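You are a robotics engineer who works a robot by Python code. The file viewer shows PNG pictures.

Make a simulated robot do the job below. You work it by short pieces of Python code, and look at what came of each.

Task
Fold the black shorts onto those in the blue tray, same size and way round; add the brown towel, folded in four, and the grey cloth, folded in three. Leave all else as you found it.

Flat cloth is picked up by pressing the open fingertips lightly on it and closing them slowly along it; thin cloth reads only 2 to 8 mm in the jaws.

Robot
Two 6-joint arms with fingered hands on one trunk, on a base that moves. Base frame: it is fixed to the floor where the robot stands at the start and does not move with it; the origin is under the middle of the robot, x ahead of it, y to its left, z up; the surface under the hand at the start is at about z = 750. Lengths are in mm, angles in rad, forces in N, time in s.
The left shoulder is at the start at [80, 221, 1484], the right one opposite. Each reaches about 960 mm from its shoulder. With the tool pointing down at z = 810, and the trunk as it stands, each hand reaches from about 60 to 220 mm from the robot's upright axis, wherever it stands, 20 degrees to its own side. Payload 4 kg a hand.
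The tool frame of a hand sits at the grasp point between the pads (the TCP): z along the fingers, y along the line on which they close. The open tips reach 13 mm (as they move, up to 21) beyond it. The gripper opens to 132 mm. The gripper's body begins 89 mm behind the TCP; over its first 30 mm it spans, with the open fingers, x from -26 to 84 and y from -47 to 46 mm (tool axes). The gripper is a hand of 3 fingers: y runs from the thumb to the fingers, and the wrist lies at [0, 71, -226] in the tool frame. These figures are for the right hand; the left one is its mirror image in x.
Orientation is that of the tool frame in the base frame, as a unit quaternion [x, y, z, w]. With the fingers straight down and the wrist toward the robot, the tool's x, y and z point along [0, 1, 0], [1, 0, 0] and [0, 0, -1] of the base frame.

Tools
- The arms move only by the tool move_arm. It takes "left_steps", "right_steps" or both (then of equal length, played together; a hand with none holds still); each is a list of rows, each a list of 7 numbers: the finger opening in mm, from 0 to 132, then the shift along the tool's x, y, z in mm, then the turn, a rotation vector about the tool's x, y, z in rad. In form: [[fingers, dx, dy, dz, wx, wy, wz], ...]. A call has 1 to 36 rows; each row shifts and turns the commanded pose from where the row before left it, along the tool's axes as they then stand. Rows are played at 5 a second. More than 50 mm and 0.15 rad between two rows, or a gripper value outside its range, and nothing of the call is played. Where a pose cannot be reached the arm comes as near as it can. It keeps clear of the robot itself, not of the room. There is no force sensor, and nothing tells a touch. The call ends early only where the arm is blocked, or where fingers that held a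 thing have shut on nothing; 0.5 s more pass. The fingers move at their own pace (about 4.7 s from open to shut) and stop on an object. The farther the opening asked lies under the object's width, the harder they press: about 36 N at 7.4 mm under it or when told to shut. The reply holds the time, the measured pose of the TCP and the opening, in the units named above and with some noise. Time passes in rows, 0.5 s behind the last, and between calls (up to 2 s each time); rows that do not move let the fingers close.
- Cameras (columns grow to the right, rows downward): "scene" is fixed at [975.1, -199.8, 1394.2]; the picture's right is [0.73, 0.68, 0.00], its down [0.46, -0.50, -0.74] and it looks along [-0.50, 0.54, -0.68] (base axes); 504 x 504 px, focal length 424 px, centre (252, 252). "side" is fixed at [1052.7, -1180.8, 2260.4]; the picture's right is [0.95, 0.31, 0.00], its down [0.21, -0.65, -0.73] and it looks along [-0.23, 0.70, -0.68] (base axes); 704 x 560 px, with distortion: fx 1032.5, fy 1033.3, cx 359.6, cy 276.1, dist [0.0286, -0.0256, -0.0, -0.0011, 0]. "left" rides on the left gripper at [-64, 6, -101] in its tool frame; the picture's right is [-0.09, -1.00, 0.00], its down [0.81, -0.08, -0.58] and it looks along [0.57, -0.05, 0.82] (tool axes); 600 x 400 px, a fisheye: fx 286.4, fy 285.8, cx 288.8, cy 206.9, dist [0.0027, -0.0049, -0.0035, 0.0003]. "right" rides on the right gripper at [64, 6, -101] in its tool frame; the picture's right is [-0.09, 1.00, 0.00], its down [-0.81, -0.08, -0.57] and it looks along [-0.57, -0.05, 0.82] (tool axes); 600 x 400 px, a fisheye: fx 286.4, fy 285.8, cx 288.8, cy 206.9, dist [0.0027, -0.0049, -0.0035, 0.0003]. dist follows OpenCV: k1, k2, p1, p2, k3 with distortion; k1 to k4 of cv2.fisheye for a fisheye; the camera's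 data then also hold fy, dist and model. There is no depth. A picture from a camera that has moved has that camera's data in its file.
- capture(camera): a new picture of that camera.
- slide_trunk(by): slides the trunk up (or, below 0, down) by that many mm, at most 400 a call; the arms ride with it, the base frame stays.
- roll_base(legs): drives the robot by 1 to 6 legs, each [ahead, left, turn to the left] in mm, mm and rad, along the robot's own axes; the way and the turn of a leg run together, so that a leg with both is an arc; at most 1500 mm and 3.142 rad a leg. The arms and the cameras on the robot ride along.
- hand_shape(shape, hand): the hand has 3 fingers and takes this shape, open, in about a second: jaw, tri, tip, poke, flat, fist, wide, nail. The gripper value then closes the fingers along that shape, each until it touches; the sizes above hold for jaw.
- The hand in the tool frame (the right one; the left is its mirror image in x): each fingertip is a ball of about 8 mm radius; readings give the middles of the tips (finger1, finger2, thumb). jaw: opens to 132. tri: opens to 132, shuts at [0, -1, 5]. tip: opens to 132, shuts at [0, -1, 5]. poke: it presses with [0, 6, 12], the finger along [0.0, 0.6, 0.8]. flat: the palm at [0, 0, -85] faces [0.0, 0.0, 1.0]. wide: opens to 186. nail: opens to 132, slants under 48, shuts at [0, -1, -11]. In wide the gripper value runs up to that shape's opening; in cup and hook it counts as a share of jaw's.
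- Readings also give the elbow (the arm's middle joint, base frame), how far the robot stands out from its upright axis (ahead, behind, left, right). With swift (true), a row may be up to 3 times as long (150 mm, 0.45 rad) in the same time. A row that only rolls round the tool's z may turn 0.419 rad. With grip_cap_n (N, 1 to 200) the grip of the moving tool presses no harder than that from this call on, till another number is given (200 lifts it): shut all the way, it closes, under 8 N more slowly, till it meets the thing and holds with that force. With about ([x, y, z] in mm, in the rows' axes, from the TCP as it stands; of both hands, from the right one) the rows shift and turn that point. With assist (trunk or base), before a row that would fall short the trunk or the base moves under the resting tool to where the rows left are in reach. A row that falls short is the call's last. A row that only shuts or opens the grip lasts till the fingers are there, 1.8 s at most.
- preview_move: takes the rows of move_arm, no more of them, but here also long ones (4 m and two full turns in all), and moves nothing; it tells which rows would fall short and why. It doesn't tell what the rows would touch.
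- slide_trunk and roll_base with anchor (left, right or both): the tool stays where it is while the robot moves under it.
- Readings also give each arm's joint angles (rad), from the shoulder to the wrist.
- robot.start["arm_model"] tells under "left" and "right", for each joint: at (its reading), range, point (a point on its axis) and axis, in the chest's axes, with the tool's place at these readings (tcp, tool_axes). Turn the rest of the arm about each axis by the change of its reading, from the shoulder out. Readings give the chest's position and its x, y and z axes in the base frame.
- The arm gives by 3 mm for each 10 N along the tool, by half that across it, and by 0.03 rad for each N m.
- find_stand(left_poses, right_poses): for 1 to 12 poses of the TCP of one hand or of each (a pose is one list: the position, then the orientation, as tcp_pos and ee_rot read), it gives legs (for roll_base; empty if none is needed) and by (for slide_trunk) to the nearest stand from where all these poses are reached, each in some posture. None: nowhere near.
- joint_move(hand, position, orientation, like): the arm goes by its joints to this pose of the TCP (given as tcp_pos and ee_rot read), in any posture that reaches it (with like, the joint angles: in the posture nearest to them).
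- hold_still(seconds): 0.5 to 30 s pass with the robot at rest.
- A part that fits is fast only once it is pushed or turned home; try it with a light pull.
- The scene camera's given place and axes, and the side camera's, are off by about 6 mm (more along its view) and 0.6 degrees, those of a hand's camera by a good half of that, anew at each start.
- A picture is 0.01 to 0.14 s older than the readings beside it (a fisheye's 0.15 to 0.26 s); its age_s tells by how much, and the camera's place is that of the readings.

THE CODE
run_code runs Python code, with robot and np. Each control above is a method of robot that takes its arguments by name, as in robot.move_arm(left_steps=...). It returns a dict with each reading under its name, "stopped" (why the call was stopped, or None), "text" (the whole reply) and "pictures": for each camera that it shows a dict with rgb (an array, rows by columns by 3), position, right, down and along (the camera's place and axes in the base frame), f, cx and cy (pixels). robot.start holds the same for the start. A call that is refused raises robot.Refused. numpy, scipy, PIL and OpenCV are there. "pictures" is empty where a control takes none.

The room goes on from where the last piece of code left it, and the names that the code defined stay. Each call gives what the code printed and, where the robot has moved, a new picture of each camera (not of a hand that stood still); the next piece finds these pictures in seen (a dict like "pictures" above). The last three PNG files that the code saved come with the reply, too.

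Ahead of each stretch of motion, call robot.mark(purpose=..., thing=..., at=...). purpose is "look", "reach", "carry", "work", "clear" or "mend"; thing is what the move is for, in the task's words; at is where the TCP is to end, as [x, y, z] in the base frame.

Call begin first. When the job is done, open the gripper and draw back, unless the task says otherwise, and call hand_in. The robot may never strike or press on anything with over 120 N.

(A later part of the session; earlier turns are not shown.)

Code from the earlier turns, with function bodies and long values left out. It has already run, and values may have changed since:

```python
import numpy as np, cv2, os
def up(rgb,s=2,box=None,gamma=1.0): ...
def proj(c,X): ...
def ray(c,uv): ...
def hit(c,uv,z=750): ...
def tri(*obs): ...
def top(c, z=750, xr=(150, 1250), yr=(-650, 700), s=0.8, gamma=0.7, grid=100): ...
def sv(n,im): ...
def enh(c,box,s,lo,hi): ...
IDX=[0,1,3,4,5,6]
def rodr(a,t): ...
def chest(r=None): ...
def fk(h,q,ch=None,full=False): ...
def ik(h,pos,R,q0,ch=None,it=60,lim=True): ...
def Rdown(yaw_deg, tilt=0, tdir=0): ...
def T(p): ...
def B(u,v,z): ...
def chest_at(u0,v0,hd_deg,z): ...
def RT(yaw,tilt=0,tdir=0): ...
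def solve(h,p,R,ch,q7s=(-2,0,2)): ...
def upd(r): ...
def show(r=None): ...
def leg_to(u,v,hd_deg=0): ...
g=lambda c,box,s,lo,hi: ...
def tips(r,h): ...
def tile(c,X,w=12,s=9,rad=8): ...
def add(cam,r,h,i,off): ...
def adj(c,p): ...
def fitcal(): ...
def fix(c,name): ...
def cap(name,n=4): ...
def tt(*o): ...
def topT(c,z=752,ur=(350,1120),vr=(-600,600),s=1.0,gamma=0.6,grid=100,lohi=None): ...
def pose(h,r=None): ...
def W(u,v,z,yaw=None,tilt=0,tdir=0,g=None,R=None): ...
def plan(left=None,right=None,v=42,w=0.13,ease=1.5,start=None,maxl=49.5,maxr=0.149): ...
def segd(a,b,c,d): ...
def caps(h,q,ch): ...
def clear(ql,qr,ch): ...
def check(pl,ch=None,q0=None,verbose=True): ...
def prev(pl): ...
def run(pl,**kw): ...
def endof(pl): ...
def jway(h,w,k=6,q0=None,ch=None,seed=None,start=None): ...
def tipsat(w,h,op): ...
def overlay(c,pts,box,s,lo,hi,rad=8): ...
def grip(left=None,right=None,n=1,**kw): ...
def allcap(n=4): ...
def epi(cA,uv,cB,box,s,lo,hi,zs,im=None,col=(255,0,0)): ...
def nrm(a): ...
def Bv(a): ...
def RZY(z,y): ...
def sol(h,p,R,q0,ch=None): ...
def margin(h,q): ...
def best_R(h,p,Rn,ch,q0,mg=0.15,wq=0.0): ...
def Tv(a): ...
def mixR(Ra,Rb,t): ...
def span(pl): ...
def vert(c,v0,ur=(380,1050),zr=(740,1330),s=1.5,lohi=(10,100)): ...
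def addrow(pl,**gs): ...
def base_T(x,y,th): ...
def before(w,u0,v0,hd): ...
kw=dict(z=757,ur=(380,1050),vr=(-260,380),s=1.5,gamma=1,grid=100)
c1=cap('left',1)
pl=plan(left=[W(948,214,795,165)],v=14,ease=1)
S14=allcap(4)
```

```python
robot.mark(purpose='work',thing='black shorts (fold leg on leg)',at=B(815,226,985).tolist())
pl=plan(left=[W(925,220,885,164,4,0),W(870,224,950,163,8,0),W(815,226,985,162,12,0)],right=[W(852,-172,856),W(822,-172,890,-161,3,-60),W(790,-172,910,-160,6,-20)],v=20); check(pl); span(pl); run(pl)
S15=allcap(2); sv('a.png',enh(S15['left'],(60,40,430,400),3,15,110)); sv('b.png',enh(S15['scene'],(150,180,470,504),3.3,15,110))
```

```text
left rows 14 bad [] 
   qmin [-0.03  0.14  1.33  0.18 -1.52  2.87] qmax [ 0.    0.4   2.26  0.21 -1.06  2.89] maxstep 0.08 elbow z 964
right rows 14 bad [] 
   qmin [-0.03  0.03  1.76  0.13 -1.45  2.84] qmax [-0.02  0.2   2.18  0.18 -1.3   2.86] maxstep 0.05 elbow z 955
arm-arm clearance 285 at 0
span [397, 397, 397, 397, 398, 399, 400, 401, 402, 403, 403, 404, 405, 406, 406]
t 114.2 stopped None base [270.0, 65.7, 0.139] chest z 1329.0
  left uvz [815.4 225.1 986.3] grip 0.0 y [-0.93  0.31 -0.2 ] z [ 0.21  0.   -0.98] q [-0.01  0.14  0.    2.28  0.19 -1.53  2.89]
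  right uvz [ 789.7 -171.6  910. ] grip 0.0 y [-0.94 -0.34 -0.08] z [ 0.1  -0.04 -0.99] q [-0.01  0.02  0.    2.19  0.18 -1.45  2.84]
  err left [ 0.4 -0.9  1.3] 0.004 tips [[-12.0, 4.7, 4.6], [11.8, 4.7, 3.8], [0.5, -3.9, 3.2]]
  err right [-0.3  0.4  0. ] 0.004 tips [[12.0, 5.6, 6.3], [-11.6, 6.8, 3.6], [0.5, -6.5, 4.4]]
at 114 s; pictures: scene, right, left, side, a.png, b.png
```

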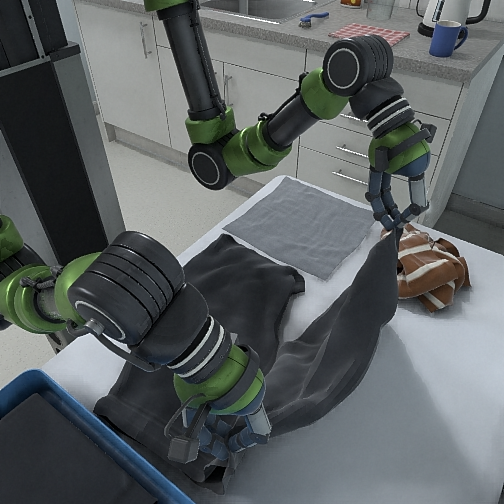

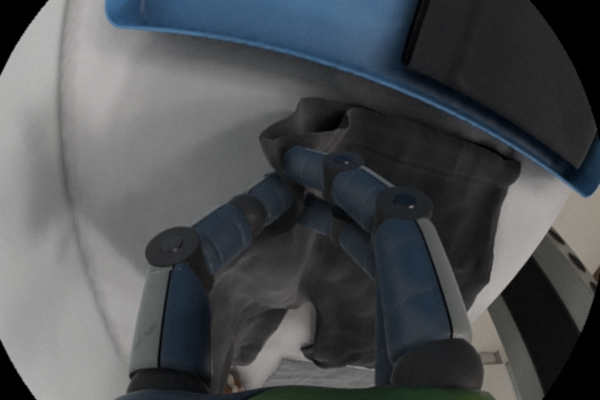

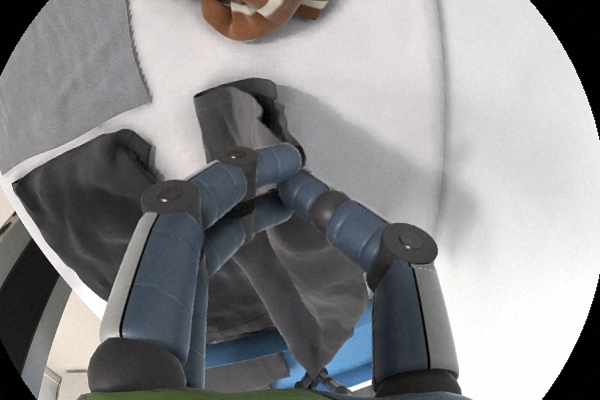

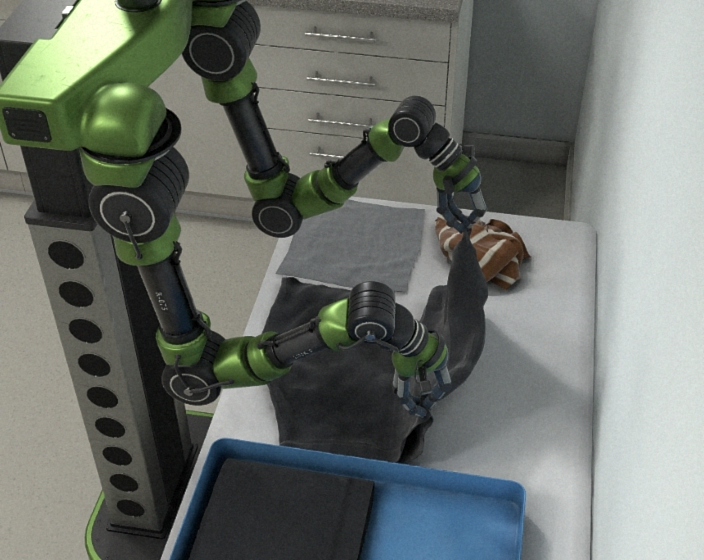

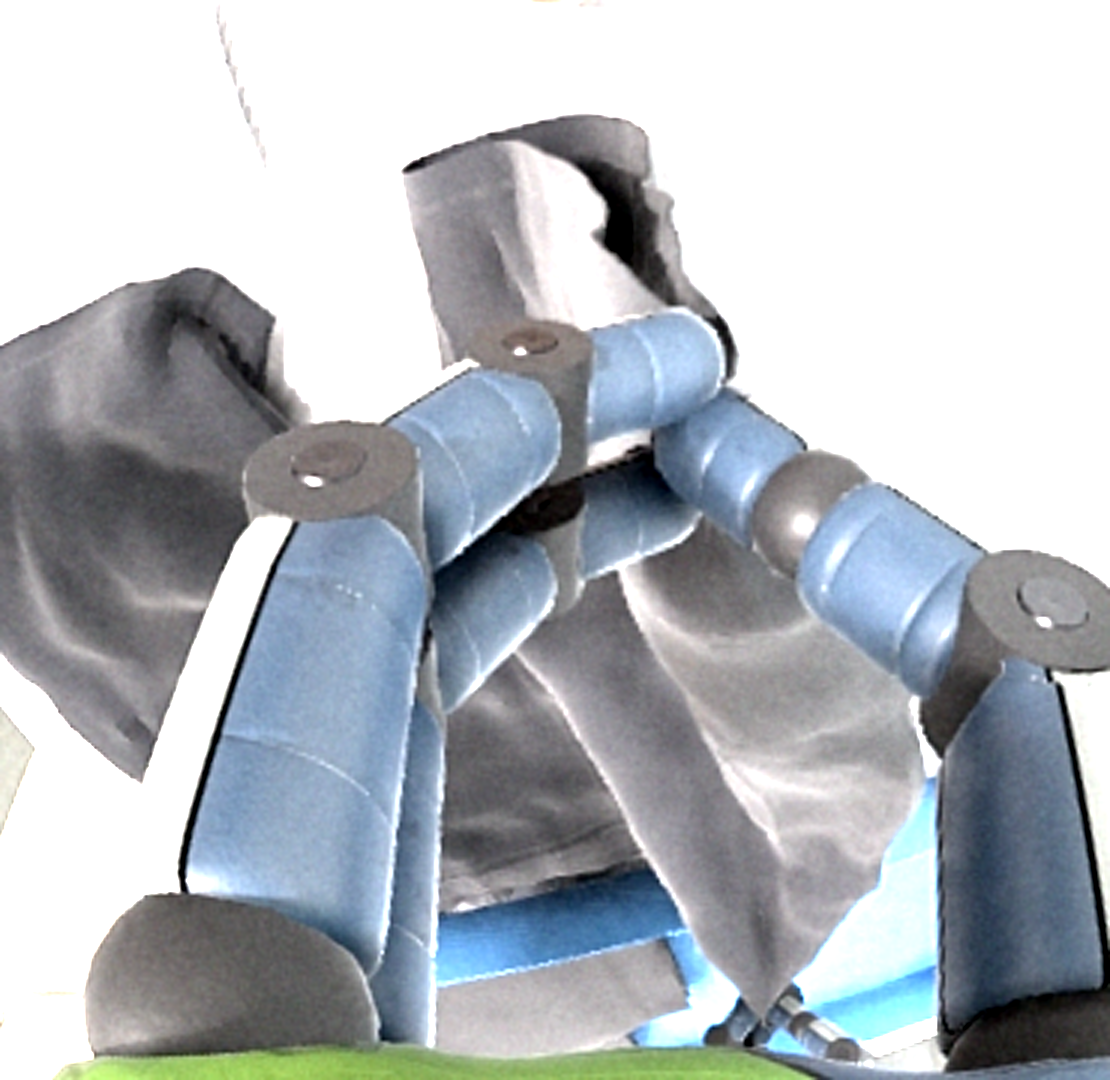

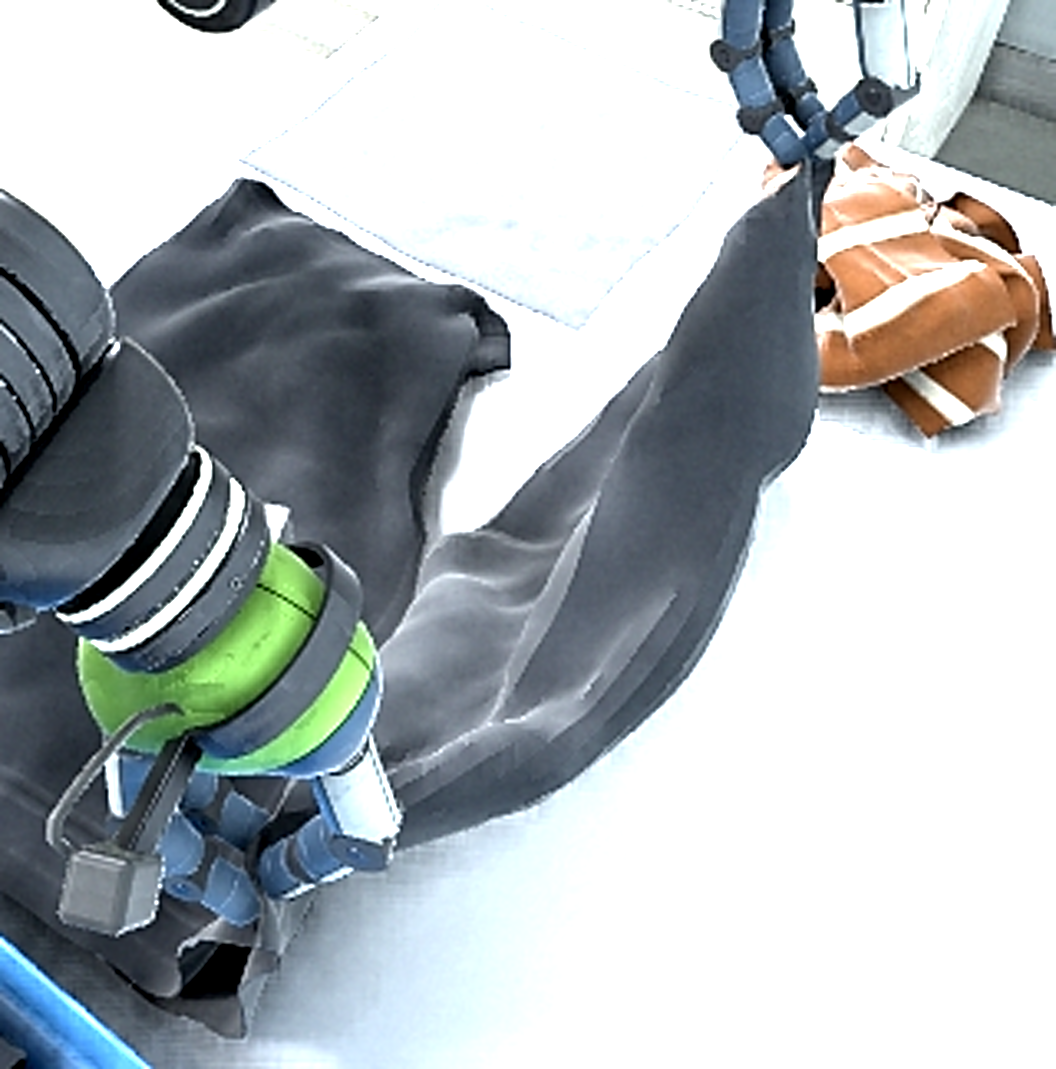

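```python
robot.mark(purpose='work',thing='black shorts (fold leg on leg)',at=B(445,242,785).tolist())
r=upd(robot.roll_base(legs=[leg_to(160,38,0)])); show()
S16=allcap(2)
sv('a.png',topT(S16['scene'],lohi=(25,120),**kw))
```

```text
t 116.5 stopped None base [151.7, 57.1, 0.139] chest z 1329.0
  left uvz [699.6 232.3 985.7] grip 0.0 y [-0.93  0.31 -0.2 ] z [ 0.21  0.   -0.98] q [-0.01  0.14  0.    2.28  0.19 -1.53  2.89]
  right uvz [ 673.4 -164.8  909.6] grip 0.0 y [-0.94 -0.34 -0.08] z [ 0.1  -0.04 -0.99] q [-0.01  0.02  0.    2.2   0.18 -1.44  2.84]
at 117 s; pictures: scene, right, left, side, a.png
```

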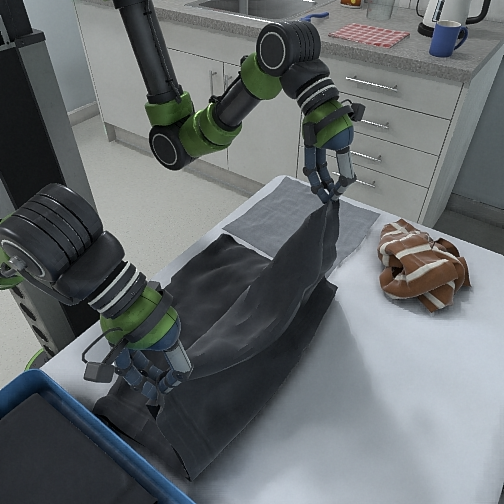

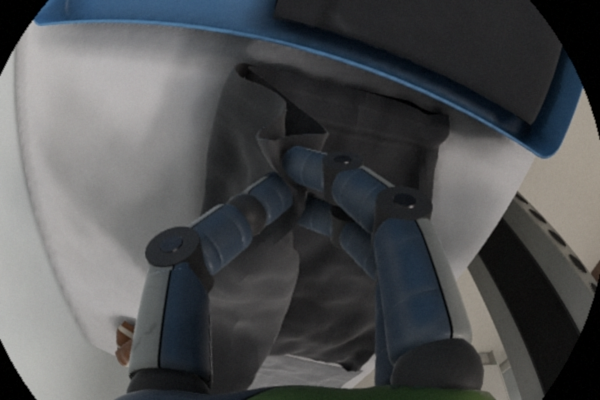

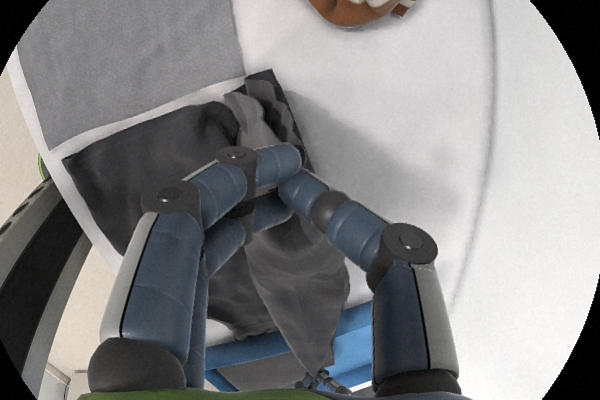

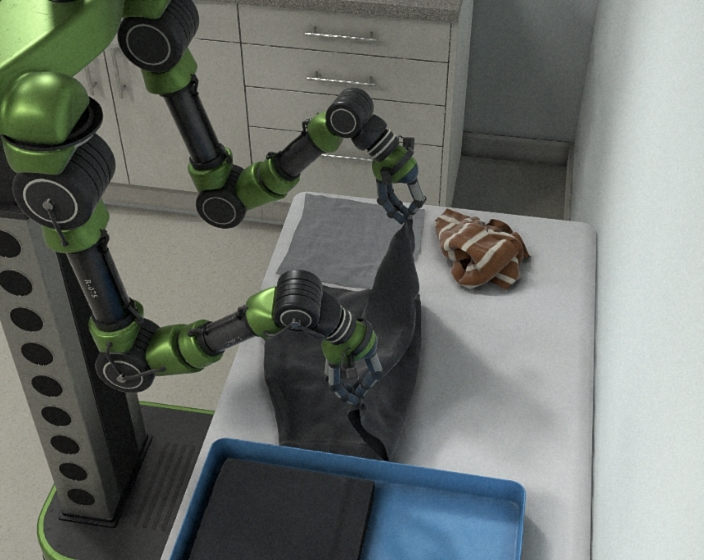

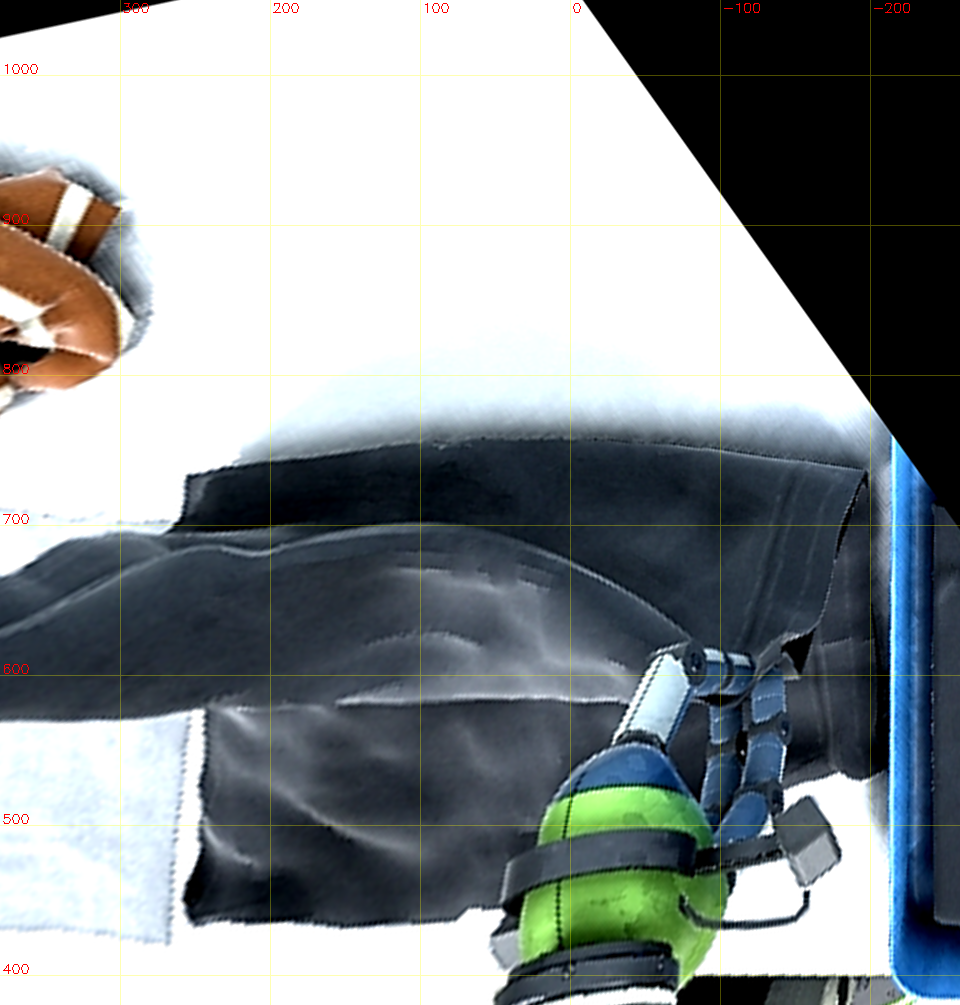

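```python
pl=plan(left=[W(605,242,965,162,8,0),W(508,243,892,162,2,0),W(450,243,805,164),W(443,243,782,165)],right=[W(612,-173,886,-161,6,-50),W(561,-174,836,-163,8,-90),W(541,-174,797,-163,8,-90),W(538,-174,784,-163,8,-90)],v=[24,24,22,12]); check(pl); span(pl); prev(pl)
```

```text
left rows 18 bad [] 
   qmin [-0.   -0.68  2.26  0.2  -1.59  2.76] qmax [ 0.06  0.15  2.54  0.25 -1.    2.89] maxstep 0.08 elbow z 953
right rows 18 bad [] 
   qmin [-0.1  -0.39  2.18  0.01 -1.45  2.84] qmax [-0.02  0.03  2.31  0.18 -1.14  2.9 ] maxstep 0.04 elbow z 952
arm-arm clearance 298 at 11
span [405, 407, 412, 417, 420, 423, 424, 425, 425, 424, 424, 424, 425, 425, 426, 427, 427, 428, 428]
every row is in reach
left fingertips at the last pose, as now bent (base frame): [[402.0, 313.0, 777.0], [399.0, 289.0, 778.0], [410.0, 300.0, 779.0]]
right fingertips at the last pose, as now bent (base frame): [[557.0, -114.0, 780.0], [545.0, -93.0, 778.0], [562.0, -98.0, 780.0]]
at 118 s; pictures: scene, side
```

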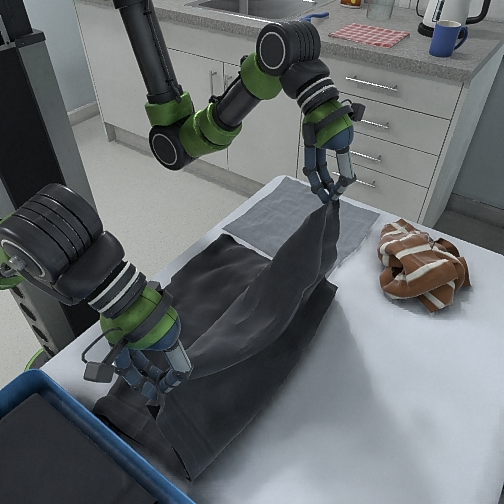

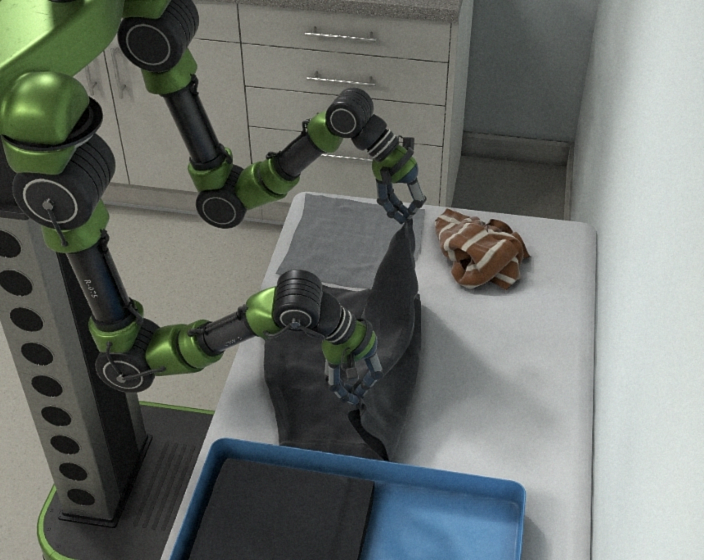

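```python
run(pl)
S17=allcap(4)
kw=dict(z=765,ur=(380,830),vr=(-260,340),s=2,gamma=1,grid=100)
sv('a.png',topT(S17['scene'],lohi=(20,110),**kw)); sv('b.png',np.vstack([enh(S17['left'],(150,80,600,400),2.2,20,110),enh(S17['right'],(0,60,450,380),2.2,15,100)]))
```

```text
t 121.6 stopped None base [151.7, 57.1, 0.139] chest z 1329.1
  left uvz [442.  243.5 782.3] grip 0.0 y [-0.97  0.26 -0.  ] z [ 0.  0. -1.] q [ 0.04 -0.69  0.    2.35  0.23 -0.99  2.77]
  right uvz [ 537.3 -173.9  784.2] grip 0.0 y [-0.96 -0.29  0.04] z [ 0.   -0.14 -0.99] q [-0.1  -0.4   0.    2.2   0.02 -1.13  2.89]
  err left [-1.   0.5  0.3] 0.005 tips [[-11.9, 4.0, 4.5], [11.8, 4.7, 3.8], [0.5, -3.9, 3.2]]
  err right [-0.7  0.1  0.2] 0.003 tips [[12.0, 5.6, 6.3], [-11.6, 6.8, 3.6], [0.5, -6.5, 4.4]]
at 122 s; pictures: scene, right, left, side, a.png, b.png
```

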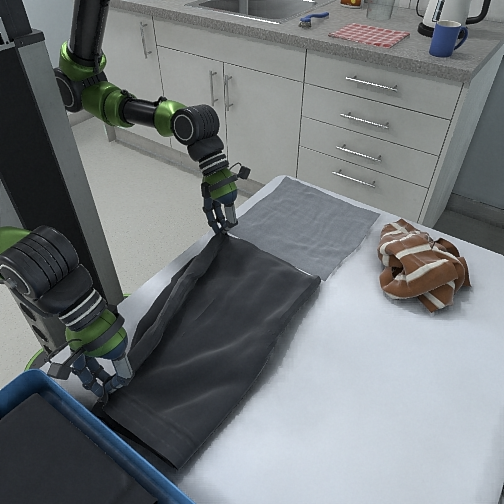

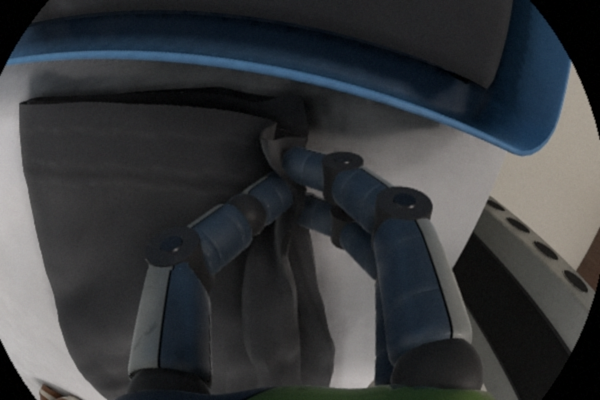

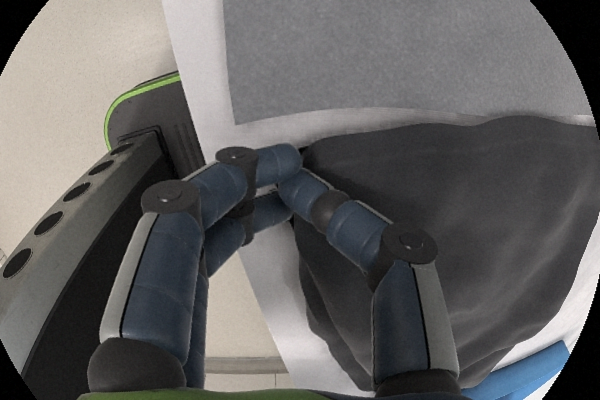

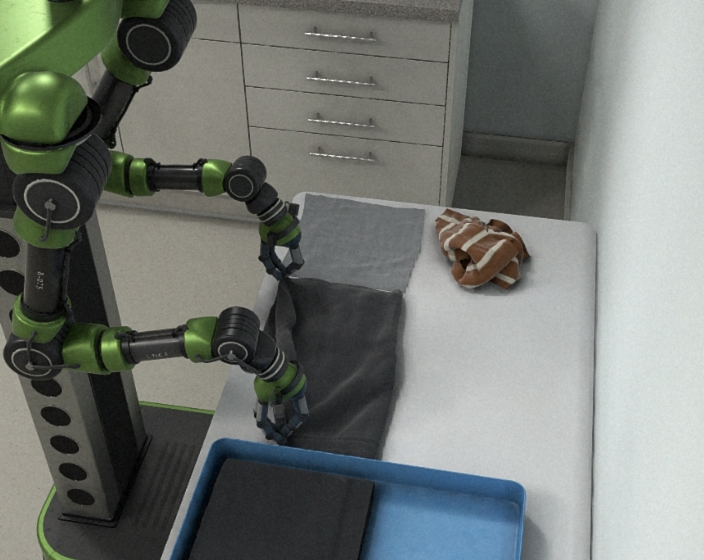

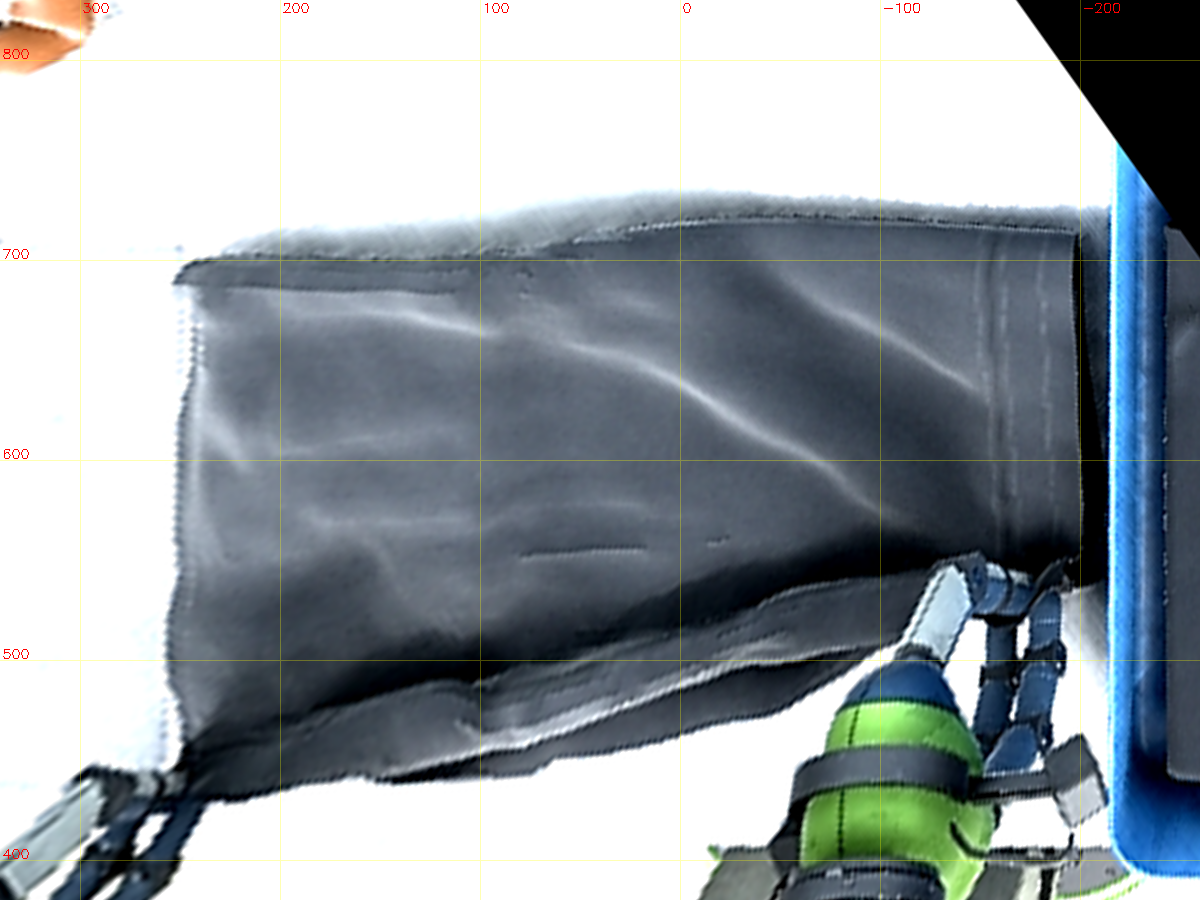

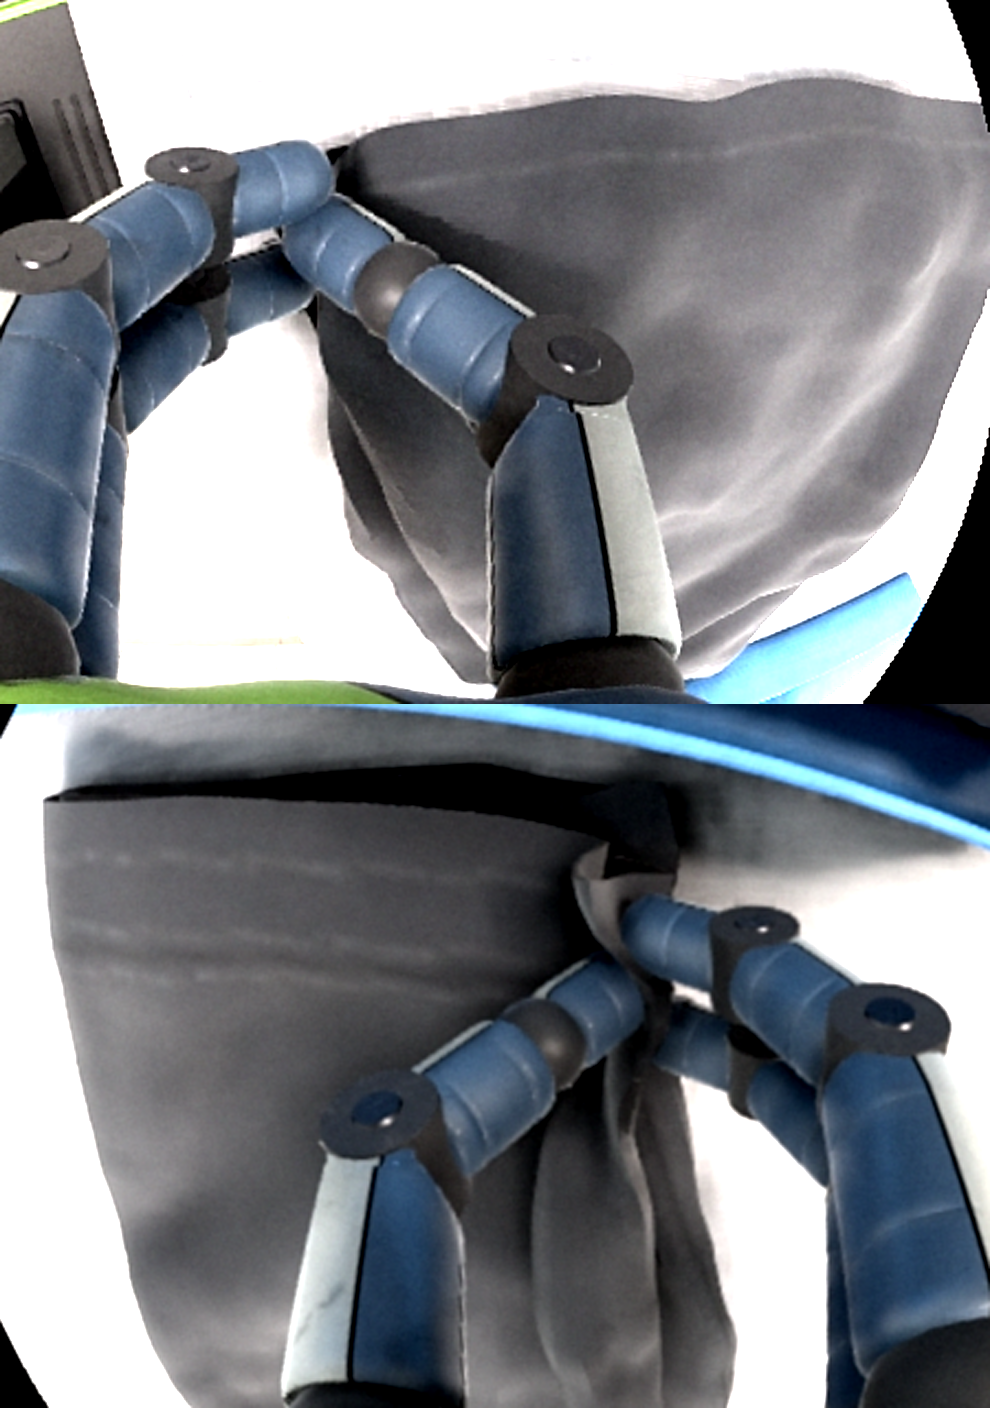

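```python
def RTT(yaw,a_u,a_v):  # lean toward +u by a_u and toward +v by a_v (deg)
    return RT(yaw,np.hypot(a_u,a_v),np.degrees(np.arctan2(a_v,a_u)))
pl=addrow(plan(left=[W(439,241,781,R=RTT(163,12,0))],right=[W(531,-171,782,R=RTT(-163,20,-8))],v=12,ease=1),left=28,right=30); check(pl)
robot.mark(purpose='clear',thing='black shorts',at=B(531,-171,782).tolist())
run(pl)
S18=allcap(2); sv('a.png',topT(S18['scene'],lohi=(20,110),**kw))
```

```text
left rows 5 bad [] 
   qmin [ 0.05 -0.82  2.33  0.24 -1.    2.53] qmax [ 0.08 -0.68  2.34  0.41 -0.68  2.76] maxstep 0.11 elbow z 1014
right rows 5 bad [] 
   qmin [-0.16 -0.62  2.19 -0.08 -1.13  2.9 ] qmax [-0.1  -0.39  2.22  0.01 -0.58  2.96] maxstep 0.19 elbow z 968
arm-arm clearance 295 at 4
t 124.4 stopped None base [151.7, 57.1, 0.139] chest z 1329.0
  left uvz [439.6 240.4 781.1] grip 27.8 y [-0.94  0.29 -0.2 ] z [ 0.21  0.   -0.98] q [ 0.05 -0.83  0.    2.34  0.37 -0.66  2.58]
  right uvz [ 531.2 -171.1  781.6] grip 31.2 y [-0.91 -0.31 -0.28] z [ 0.34 -0.14 -0.93] q [-0.16 -0.63  0.    2.22 -0.08 -0.58  2.96]
  err left [ 0.6 -0.6  0.1] 0.006 tips [[-12.2, 22.4, 4.8], [12.1, 22.1, 5.9], [-0.3, -22.9, 4.1]]
  err right [ 0.2 -0.1 -0.4] 0.006 tips [[11.9, 22.6, 5.2], [-11.3, 22.9, 5.7], [-0.2, -23.9, 4.0]]
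at 124 s; pictures: scene, right, left, side, a.png
```

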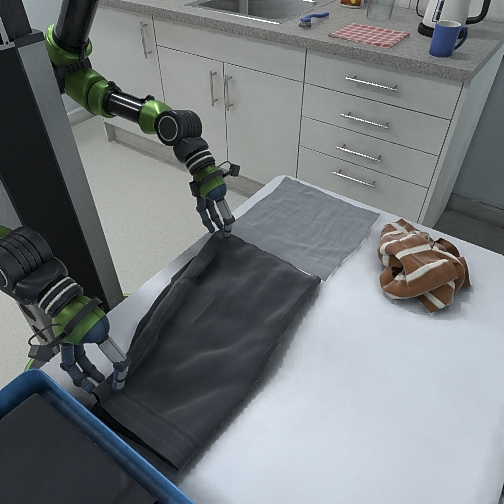

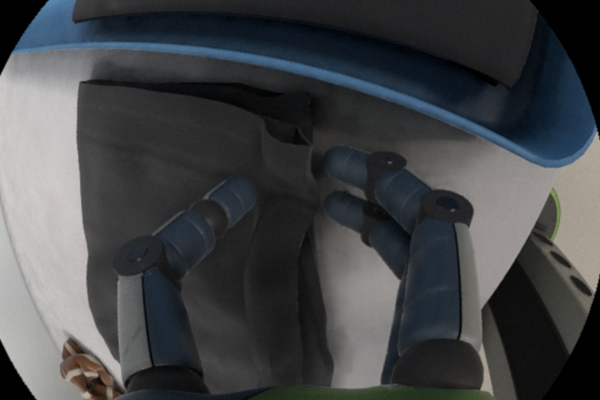

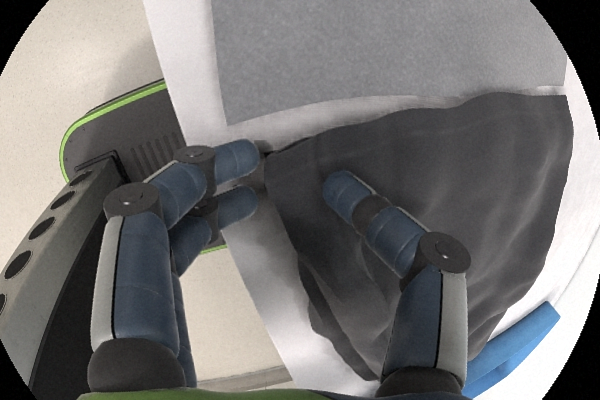

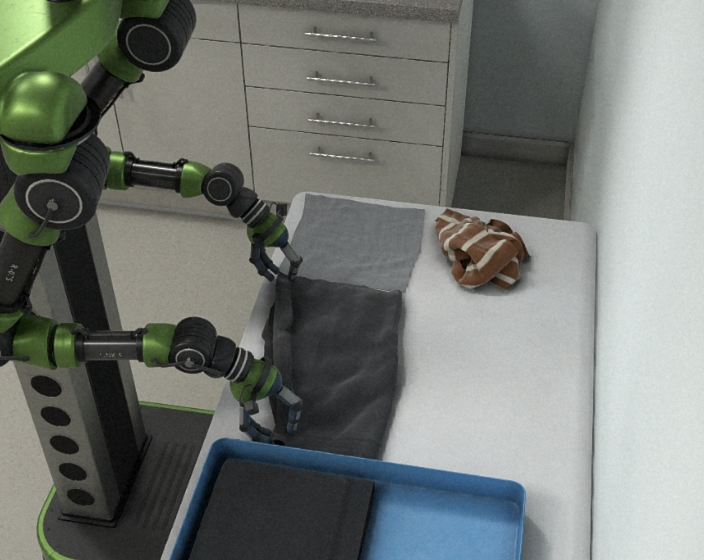

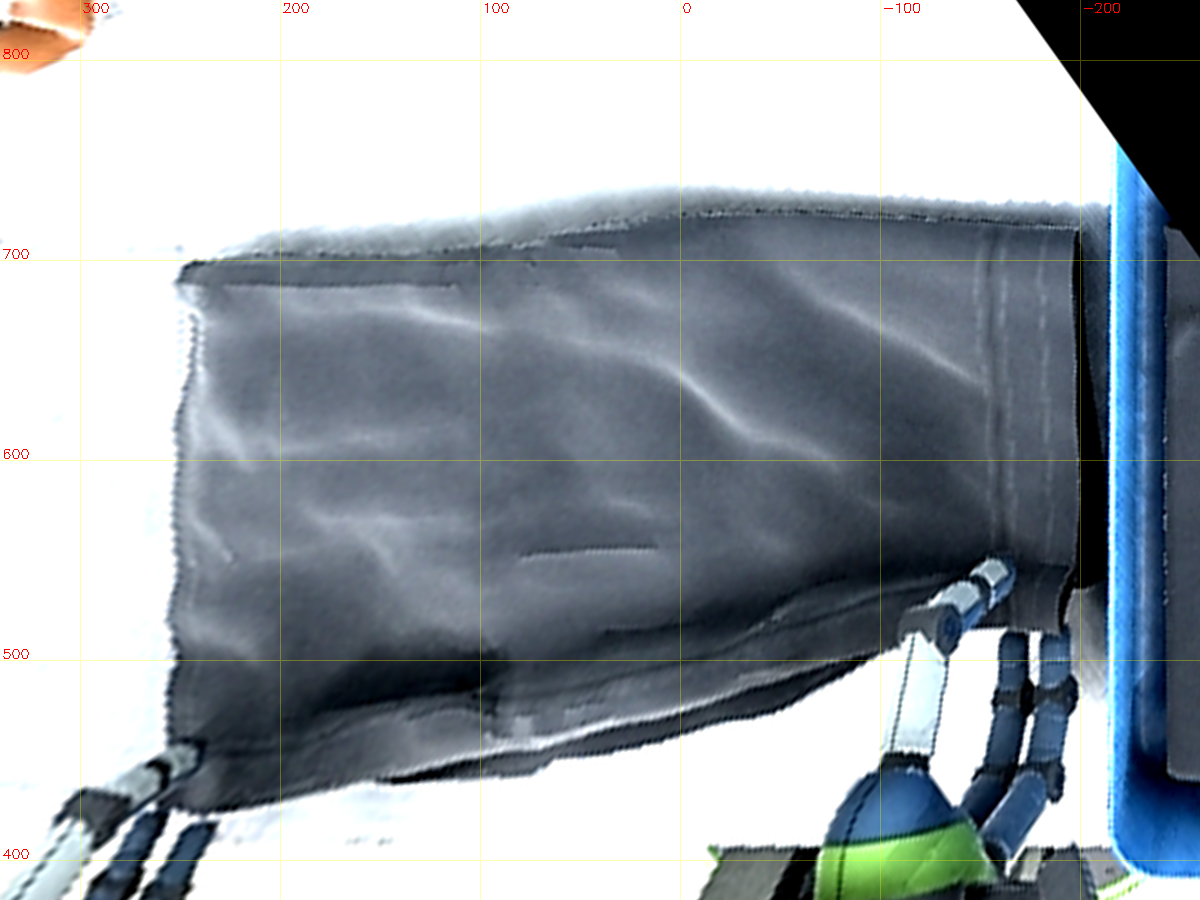

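```python
pl=plan(left=[W(445,238,825,R=RTT(160,8,0)),W(570,190,865,125),W(690,62,850,90,g=62)],right=[W(530,-165,828,R=RTT(-158,12,-4)),W(505,-70,860,-125,g=62),W(494,62,850,-90)],v=[20,38,38]); check(pl); prev(pl)
```

```text
left rows 14 bad [] 
   qmin [-0.26 -0.82  1.68  0.35 -1.71  2.02] qmax [ 0.1   0.28  2.48  0.68 -0.68  2.6 ] maxstep 0.16 elbow z 953
right rows 14 bad [] 
   qmin [-0.6  -0.62  2.17 -0.1  -1.6   2.32] qmax [-0.04 -0.12  2.41  0.56 -0.58  2.98] maxstep 0.16 elbow z 952
arm-arm clearance 26 at 14
every row is in reach
left fingertips at the last pose, as now bent (base frame): [[684.0, 177.0, 844.0], [660.0, 174.0, 843.0], [678.0, 131.0, 845.0]]
right fingertips at the last pose, as now bent (base frame): [[496.0, 106.0, 846.0], [473.0, 103.0, 846.0], [478.0, 151.0, 847.0]]
at 124 s; pictures: scene, side
```

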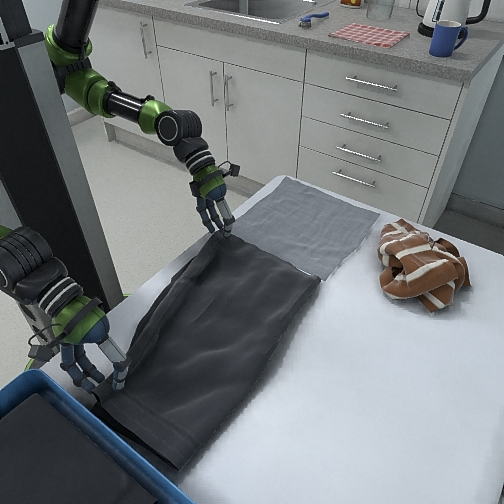

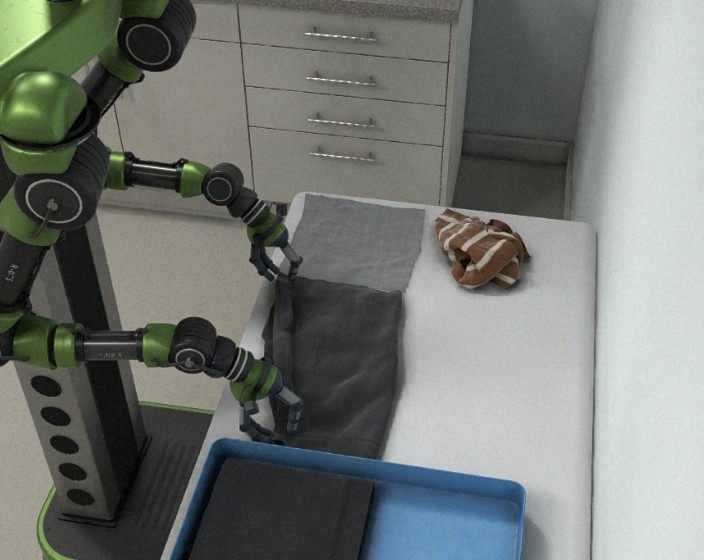

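```python
q_h=check(pl,verbose=False)
def pairW(uc,vc,z,rot,tl=0,tr=0,half=98,td=None):
    # rot: how far the pair has turned to the left from 'left hand far'; tilt toward the waist side
    a=np.radians(rot); d=np.array([np.cos(a),np.sin(a)]); tdir=rot-90 if td is None else td
    return (W(uc+half*d[0],vc+half*d[1],z,90+rot,tl,tdir), W(uc-half*d[0],vc-half*d[1],z,-90+rot,tr,tdir))
ch0=chest()
for hd,cz,st_ in [(25,1329,(150,-430)),(25,1450,(150,-430)),(30,1480,(170,-470))]:
    print('--',hd,cz,st_)
    ch=chest_at(*st_,hd,cz); ql=np.array([0,.3,0,1.8,.3,-1.4,2.7]); qr=np.array([0,.3,0,1.8,.3,-1.8,.6])
    for u,z,tl in [(745,1090,30),(728,1015,30),(662,950,30),(590,895,25),(520,840,15),(480,810,0)]:
        a,b=pairW(u,-368,z,90,tl*.5,tl)
        ql,Rl,el,al=best_R('left',a[0],a[1],ch,ql,.08); qr,Rr,er,ar=best_R('right',b[0],b[1],ch,qr,.08)
        print(u,z,'L',round(el),round(al),ql[IDX].round(1),'R',round(er),round(ar),qr[IDX].round(1),'clr',round(clear(ql,qr,ch)))
```

```text
-- 25 1329 (150, -430)
745 1090 L 0 19 [-0.6  0.6  1.9  0.  -1.5  2.9] R 0 60 [ 0.5  0.1  2.5  1.  -1.9  1. ] clr 124
728 1015 L 0 19 [-0.6  0.4  1.9  0.1 -1.3  2.9] R 0 39 [ 0.3 -0.1  2.5  0.4 -1.9  0.3] clr 115
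662 950 L 0 19 [-0.5  0.2  2.   0.2 -1.2  2.9] R 0 34 [ 0.3 -0.3  2.5  0.5 -1.9  0.2] clr 124
590 895 L 0 19 [-0.5 -0.1  2.1  0.2 -1.1  2.9] R 0 30 [ 0.3 -0.5  2.5  0.5 -1.9  0.3] clr 126
520 840 L 0 19 [-0.5 -0.2  2.2  0.3 -1.   2.9] R 0 19 [-0.2 -0.5  2.5  0.2 -1.9  0.7] clr 95
480 810 L 0 20 [-0.5 -0.3  2.2  0.3 -1.1  2.9] R 0 26 [-0.2 -0.6  2.4  0.3 -1.9  0.8] clr 97
-- 25 1450 (150, -430)
745 1090 L 0 18 [-0.5  0.4  1.8  0.1 -1.2  2.9] R 0 30 [ 0.1 -0.1  2.4  0.  -1.9  0.4] clr 92
728 1015 L 0 16 [-0.5  0.3  1.7  0.2 -1.   2.9] R 0 20 [ 0.1 -0.1  2.2  0.  -1.9  0.4] clr 89
662 950 L 0 16 [-0.5  0.1  1.8  0.2 -0.9  2.9] R 0 10 [ 0.  -0.2  2.2  0.1 -1.9  0.5] clr 86
590 895 L 0 15 [-0.5 -0.1  1.9  0.3 -0.8  2.9] R 0 6 [-0.1 -0.3  2.1  0.1 -1.9  0.6] clr 84
520 840 L 0 15 [-0.5 -0.3  1.8  0.3 -0.7  2.9] R 0 4 [-0.1 -0.4  2.   0.2 -1.9  0.6] clr 84
480 810 L 0 16 [-0.5 -0.3  1.8  0.3 -0.8  2.9] R 0 12 [-0.1 -0.4  2.   0.3 -1.9  0.6] clr 88
-- 30 1480 (170, -470)
745 1090 L 0 13 [-0.5  0.4  1.7  0.2 -1.1  2.9] R 0 25 [ 0.1 -0.1  2.4  0.  -1.9  0.5] clr 91
728 1015 L 0 12 [-0.5  0.3  1.7  0.2 -0.9  2.9] R 0 15 [ 0.1 -0.2  2.2  0.1 -1.9  0.5] clr 85
662 950 L 0 10 [-0.5  0.   1.7  0.2 -0.8  2.9] R 0 6 [-0.  -0.3  2.1  0.1 -1.9  0.6] clr 79
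590 895 L 0 10 [-0.5 -0.1  1.8  0.2 -0.7  2.9] R 0 0 [-0.1 -0.3  2.1  0.2 -1.9  0.7] clr 75
520 840 L 0 9 [-0.5 -0.2  1.8  0.2 -0.7  2.9] R 0 0 [-0.2 -0.4  1.9  0.3 -1.9  0.8] clr 75
480 810 L 0 10 [-0.5 -0.3  1.7  0.2 -0.7  2.9] R 0 4 [-0.2 -0.4  1.8  0.4 -1.9  0.8] clr 77
at 124 s; pictures: none, as the robot has not moved
```

```python
for hd,cz,st_ in [(35,1500,(150,-440)),(45,1500,(160,-460)),(40,1540,(130,-470))]:
    a_=np.radians(hd); legc=(445-st_[0])*np.sin(a_)+(690+st_[1])*np.cos(a_)-280
    print('--',hd,cz,st_,'leg',round(legc))
    ch=chest_at(*st_,hd,cz); ql=np.array([0,.3,0,1.8,.3,-1.4,2.7]); qr=np.array([0,.3,0,1.8,.3,-1.8,.6])
    for u,z,tl in [(745,1090,40),(728,1015,40),(662,950,35),(590,895,25),(520,840,15),(480,810,0)]:
        a=W(u,-270,z,160,tl*.6,0); b=W(u,-468,z,-12,tl,0)
        ql,Rl,el,al=best_R('left',a[0],a[1],ch,ql,.1); qr,Rr,er,ar=best_R('right',b[0],b[1],ch,qr,.1)
        print(u,z,'L',round(el),round(al),ql[IDX].round(1),'R',round(er),round(ar),qr[IDX].round(1),'clr',round(clear(ql,qr,ch)))
```

```text
-- 35 1500 (150, -440) leg 94
745 1090 L 0 0 [-0.7  0.4  1.6  0.2 -0.9  2.8] R 0 12 [ 0.3 -0.2  2.3  0.1 -1.9  0.5] clr 74
728 1015 L 0 0 [-0.7  0.3  1.5  0.2 -0.7  2.7] R 0 2 [ 0.3 -0.2  2.2  0.1 -1.9  0.5] clr 69
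662 950 L 0 0 [-0.7  0.1  1.6  0.3 -0.7  2.7] R 0 0 [ 0.2 -0.3  2.1  0.2 -1.8  0.6] clr 68
590 895 L 0 0 [-0.7 -0.   1.6  0.2 -0.7  2.7] R 0 0 [ 0.2 -0.4  2.1  0.2 -1.8  0.6] clr 68
520 840 L 0 0 [-0.7 -0.1  1.6  0.2 -0.6  2.7] R 0 0 [ 0.1 -0.5  1.9  0.3 -1.8  0.7] clr 68
480 810 L 0 0 [-0.7 -0.1  1.5  0.2 -0.8  2.8] R 0 2 [ 0.2 -0.4  1.8  0.4 -1.9  0.7] clr 69
-- 45 1500 (160, -460) leg 84
745 1090 L 0 0 [-0.8  0.4  1.5  0.3 -0.9  2.7] R 0 11 [ 0.5 -0.3  2.4  0.1 -1.9  0.5] clr 74
728 1015 L 0 0 [-0.8  0.4  1.4  0.3 -0.7  2.6] R 0 1 [ 0.5 -0.3  2.2  0.1 -1.9  0.5] clr 69
662 950 L 0 0 [-0.8  0.2  1.5  0.4 -0.7  2.6] R 0 0 [ 0.4 -0.4  2.2  0.2 -1.8  0.5] clr 68
590 895 L 0 0 [-0.8  0.1  1.5  0.4 -0.7  2.6] R 0 0 [ 0.4 -0.5  2.1  0.2 -1.8  0.6] clr 68
520 840 L 0 0 [-0.8 -0.1  1.5  0.4 -0.7  2.6] R 0 0 [ 0.3 -0.5  2.   0.3 -1.8  0.7] clr 68
480 810 L 0 0 [-0.8 -0.1  1.5  0.3 -0.8  2.6] R 0 1 [ 0.4 -0.5  1.8  0.4 -1.9  0.7] clr 69
-- 40 1540 (130, -470) leg 91
745 1090 L 0 0 [-0.7  0.5  1.4  0.3 -0.8  2.6] R 0 6 [ 0.4 -0.1  2.2  0.1 -1.9  0.5] clr 72
728 1015 L 0 0 [-0.7  0.4  1.2  0.4 -0.6  2.5] R 0 0 [ 0.4 -0.2  2.   0.1 -1.8  0.5] clr 68
662 950 L 0 0 [-0.7  0.2  1.3  0.4 -0.5  2.5] R 0 0 [ 0.3 -0.3  2.   0.2 -1.7  0.6] clr 68
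590 895 L 0 0 [-0.7  0.1  1.3  0.4 -0.6  2.5] R 0 0 [ 0.3 -0.4  1.9  0.2 -1.7  0.6] clr 68
520 840 L 0 0 [-0.7  0.   1.3  0.4 -0.6  2.5] R 0 0 [ 0.2 -0.4  1.8  0.3 -1.7  0.7] clr 68
480 810 L 0 0 [-0.7  0.   1.3  0.4 -0.7  2.6] R 0 0 [ 0.2 -0.3  1.6  0.4 -1.8  0.7] clr 69
at 124 s; pictures: none, as the robot has not moved
```

```python
show()
pl=plan(left=[W(445,238,825,R=RTT(160,8,0)),W(570,190,865,120),W(690,62,845,80,g=62)],right=[W(530,-165,828,R=RTT(-158,12,-4)),W(505,-70,860,-128,g=62),W(494,62,845,-97)],v=[20,38,38]); check(pl)
robot.mark(purpose='reach',thing='black shorts (crosswise fold line)',at=B(690,62,845).tolist())
run(pl)
S19=allcap(4)
sv('a.png',topT(S19['scene'],lohi=(20,110),**kw))
wl=W(690,62,768,80); wr=W(494,62,768,-97)
sv('b.png',np.vstack([overlay(S19['left'],tipsat(wl,'left',62),(50,0,550,330),2,15,110),overlay(S19['right'],tipsat(wr,'right',62),(50,0,550,330),2,15,100)]))
```

```text
t 124.4 stopped None base [151.7, 57.1, 0.139] chest z 1329.0
  left uvz [439.6 240.4 781.1] grip 27.8 y [-0.94  0.29 -0.2 ] z [ 0.21  0.   -0.98] q [ 0.05 -0.83  0.    2.34  0.37 -0.66  2.58]
  right uvz [ 531.2 -171.1  781.6] grip 31.2 y [-0.91 -0.31 -0.28] z [ 0.34 -0.14 -0.93] q [-0.16 -0.63  0.    2.22 -0.08 -0.58  2.96]
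left rows 15 bad [] 
   qmin [-0.26 -0.82  1.62  0.35 -1.8   1.87] qmax [ 0.11  0.31  2.47  0.72 -0.68  2.61] maxstep 0.16 elbow z 953
right rows 15 bad [] 
   qmin [-0.62 -0.62  2.17 -0.1  -1.52  2.42] qmax [-0.04 -0.14  2.41  0.49 -0.58  2.98] maxstep 0.16 elbow z 952
arm-arm clearance 28 at 15
t 128.6 stopped None base [151.7, 57.1, 0.139] chest z 1329.0
  left uvz [689.4  61.7 844.7] grip 61.3 y [0.18 0.98 0.  ] z [-0.01  0.   -1.  ] q [-0.27  0.3   0.    1.65  0.72 -1.8   1.88]
  right uvz [494.1  61.4 845.4] grip 61.3 y [-0.12 -0.99 -0.01] z [-0.01  0.01 -1.  ] q [-0.62 -0.16  0.    2.19  0.5  -1.52  2.42]
  err left [-0.6 -0.3 -0.3] 0.007 tips [[-10.9, 38.2, 5.7], [12.7, 38.7, 5.6], [0.3, -39.7, 4.1]]
  err right [ 0.1 -0.6  0.4] 0.009 tips [[12.7, 38.4, 5.7], [-11.8, 39.2, 4.0], [-0.2, -40.2, 3.7]]
at 129 s; pictures: scene, right, left, side, a.png, b.png
```

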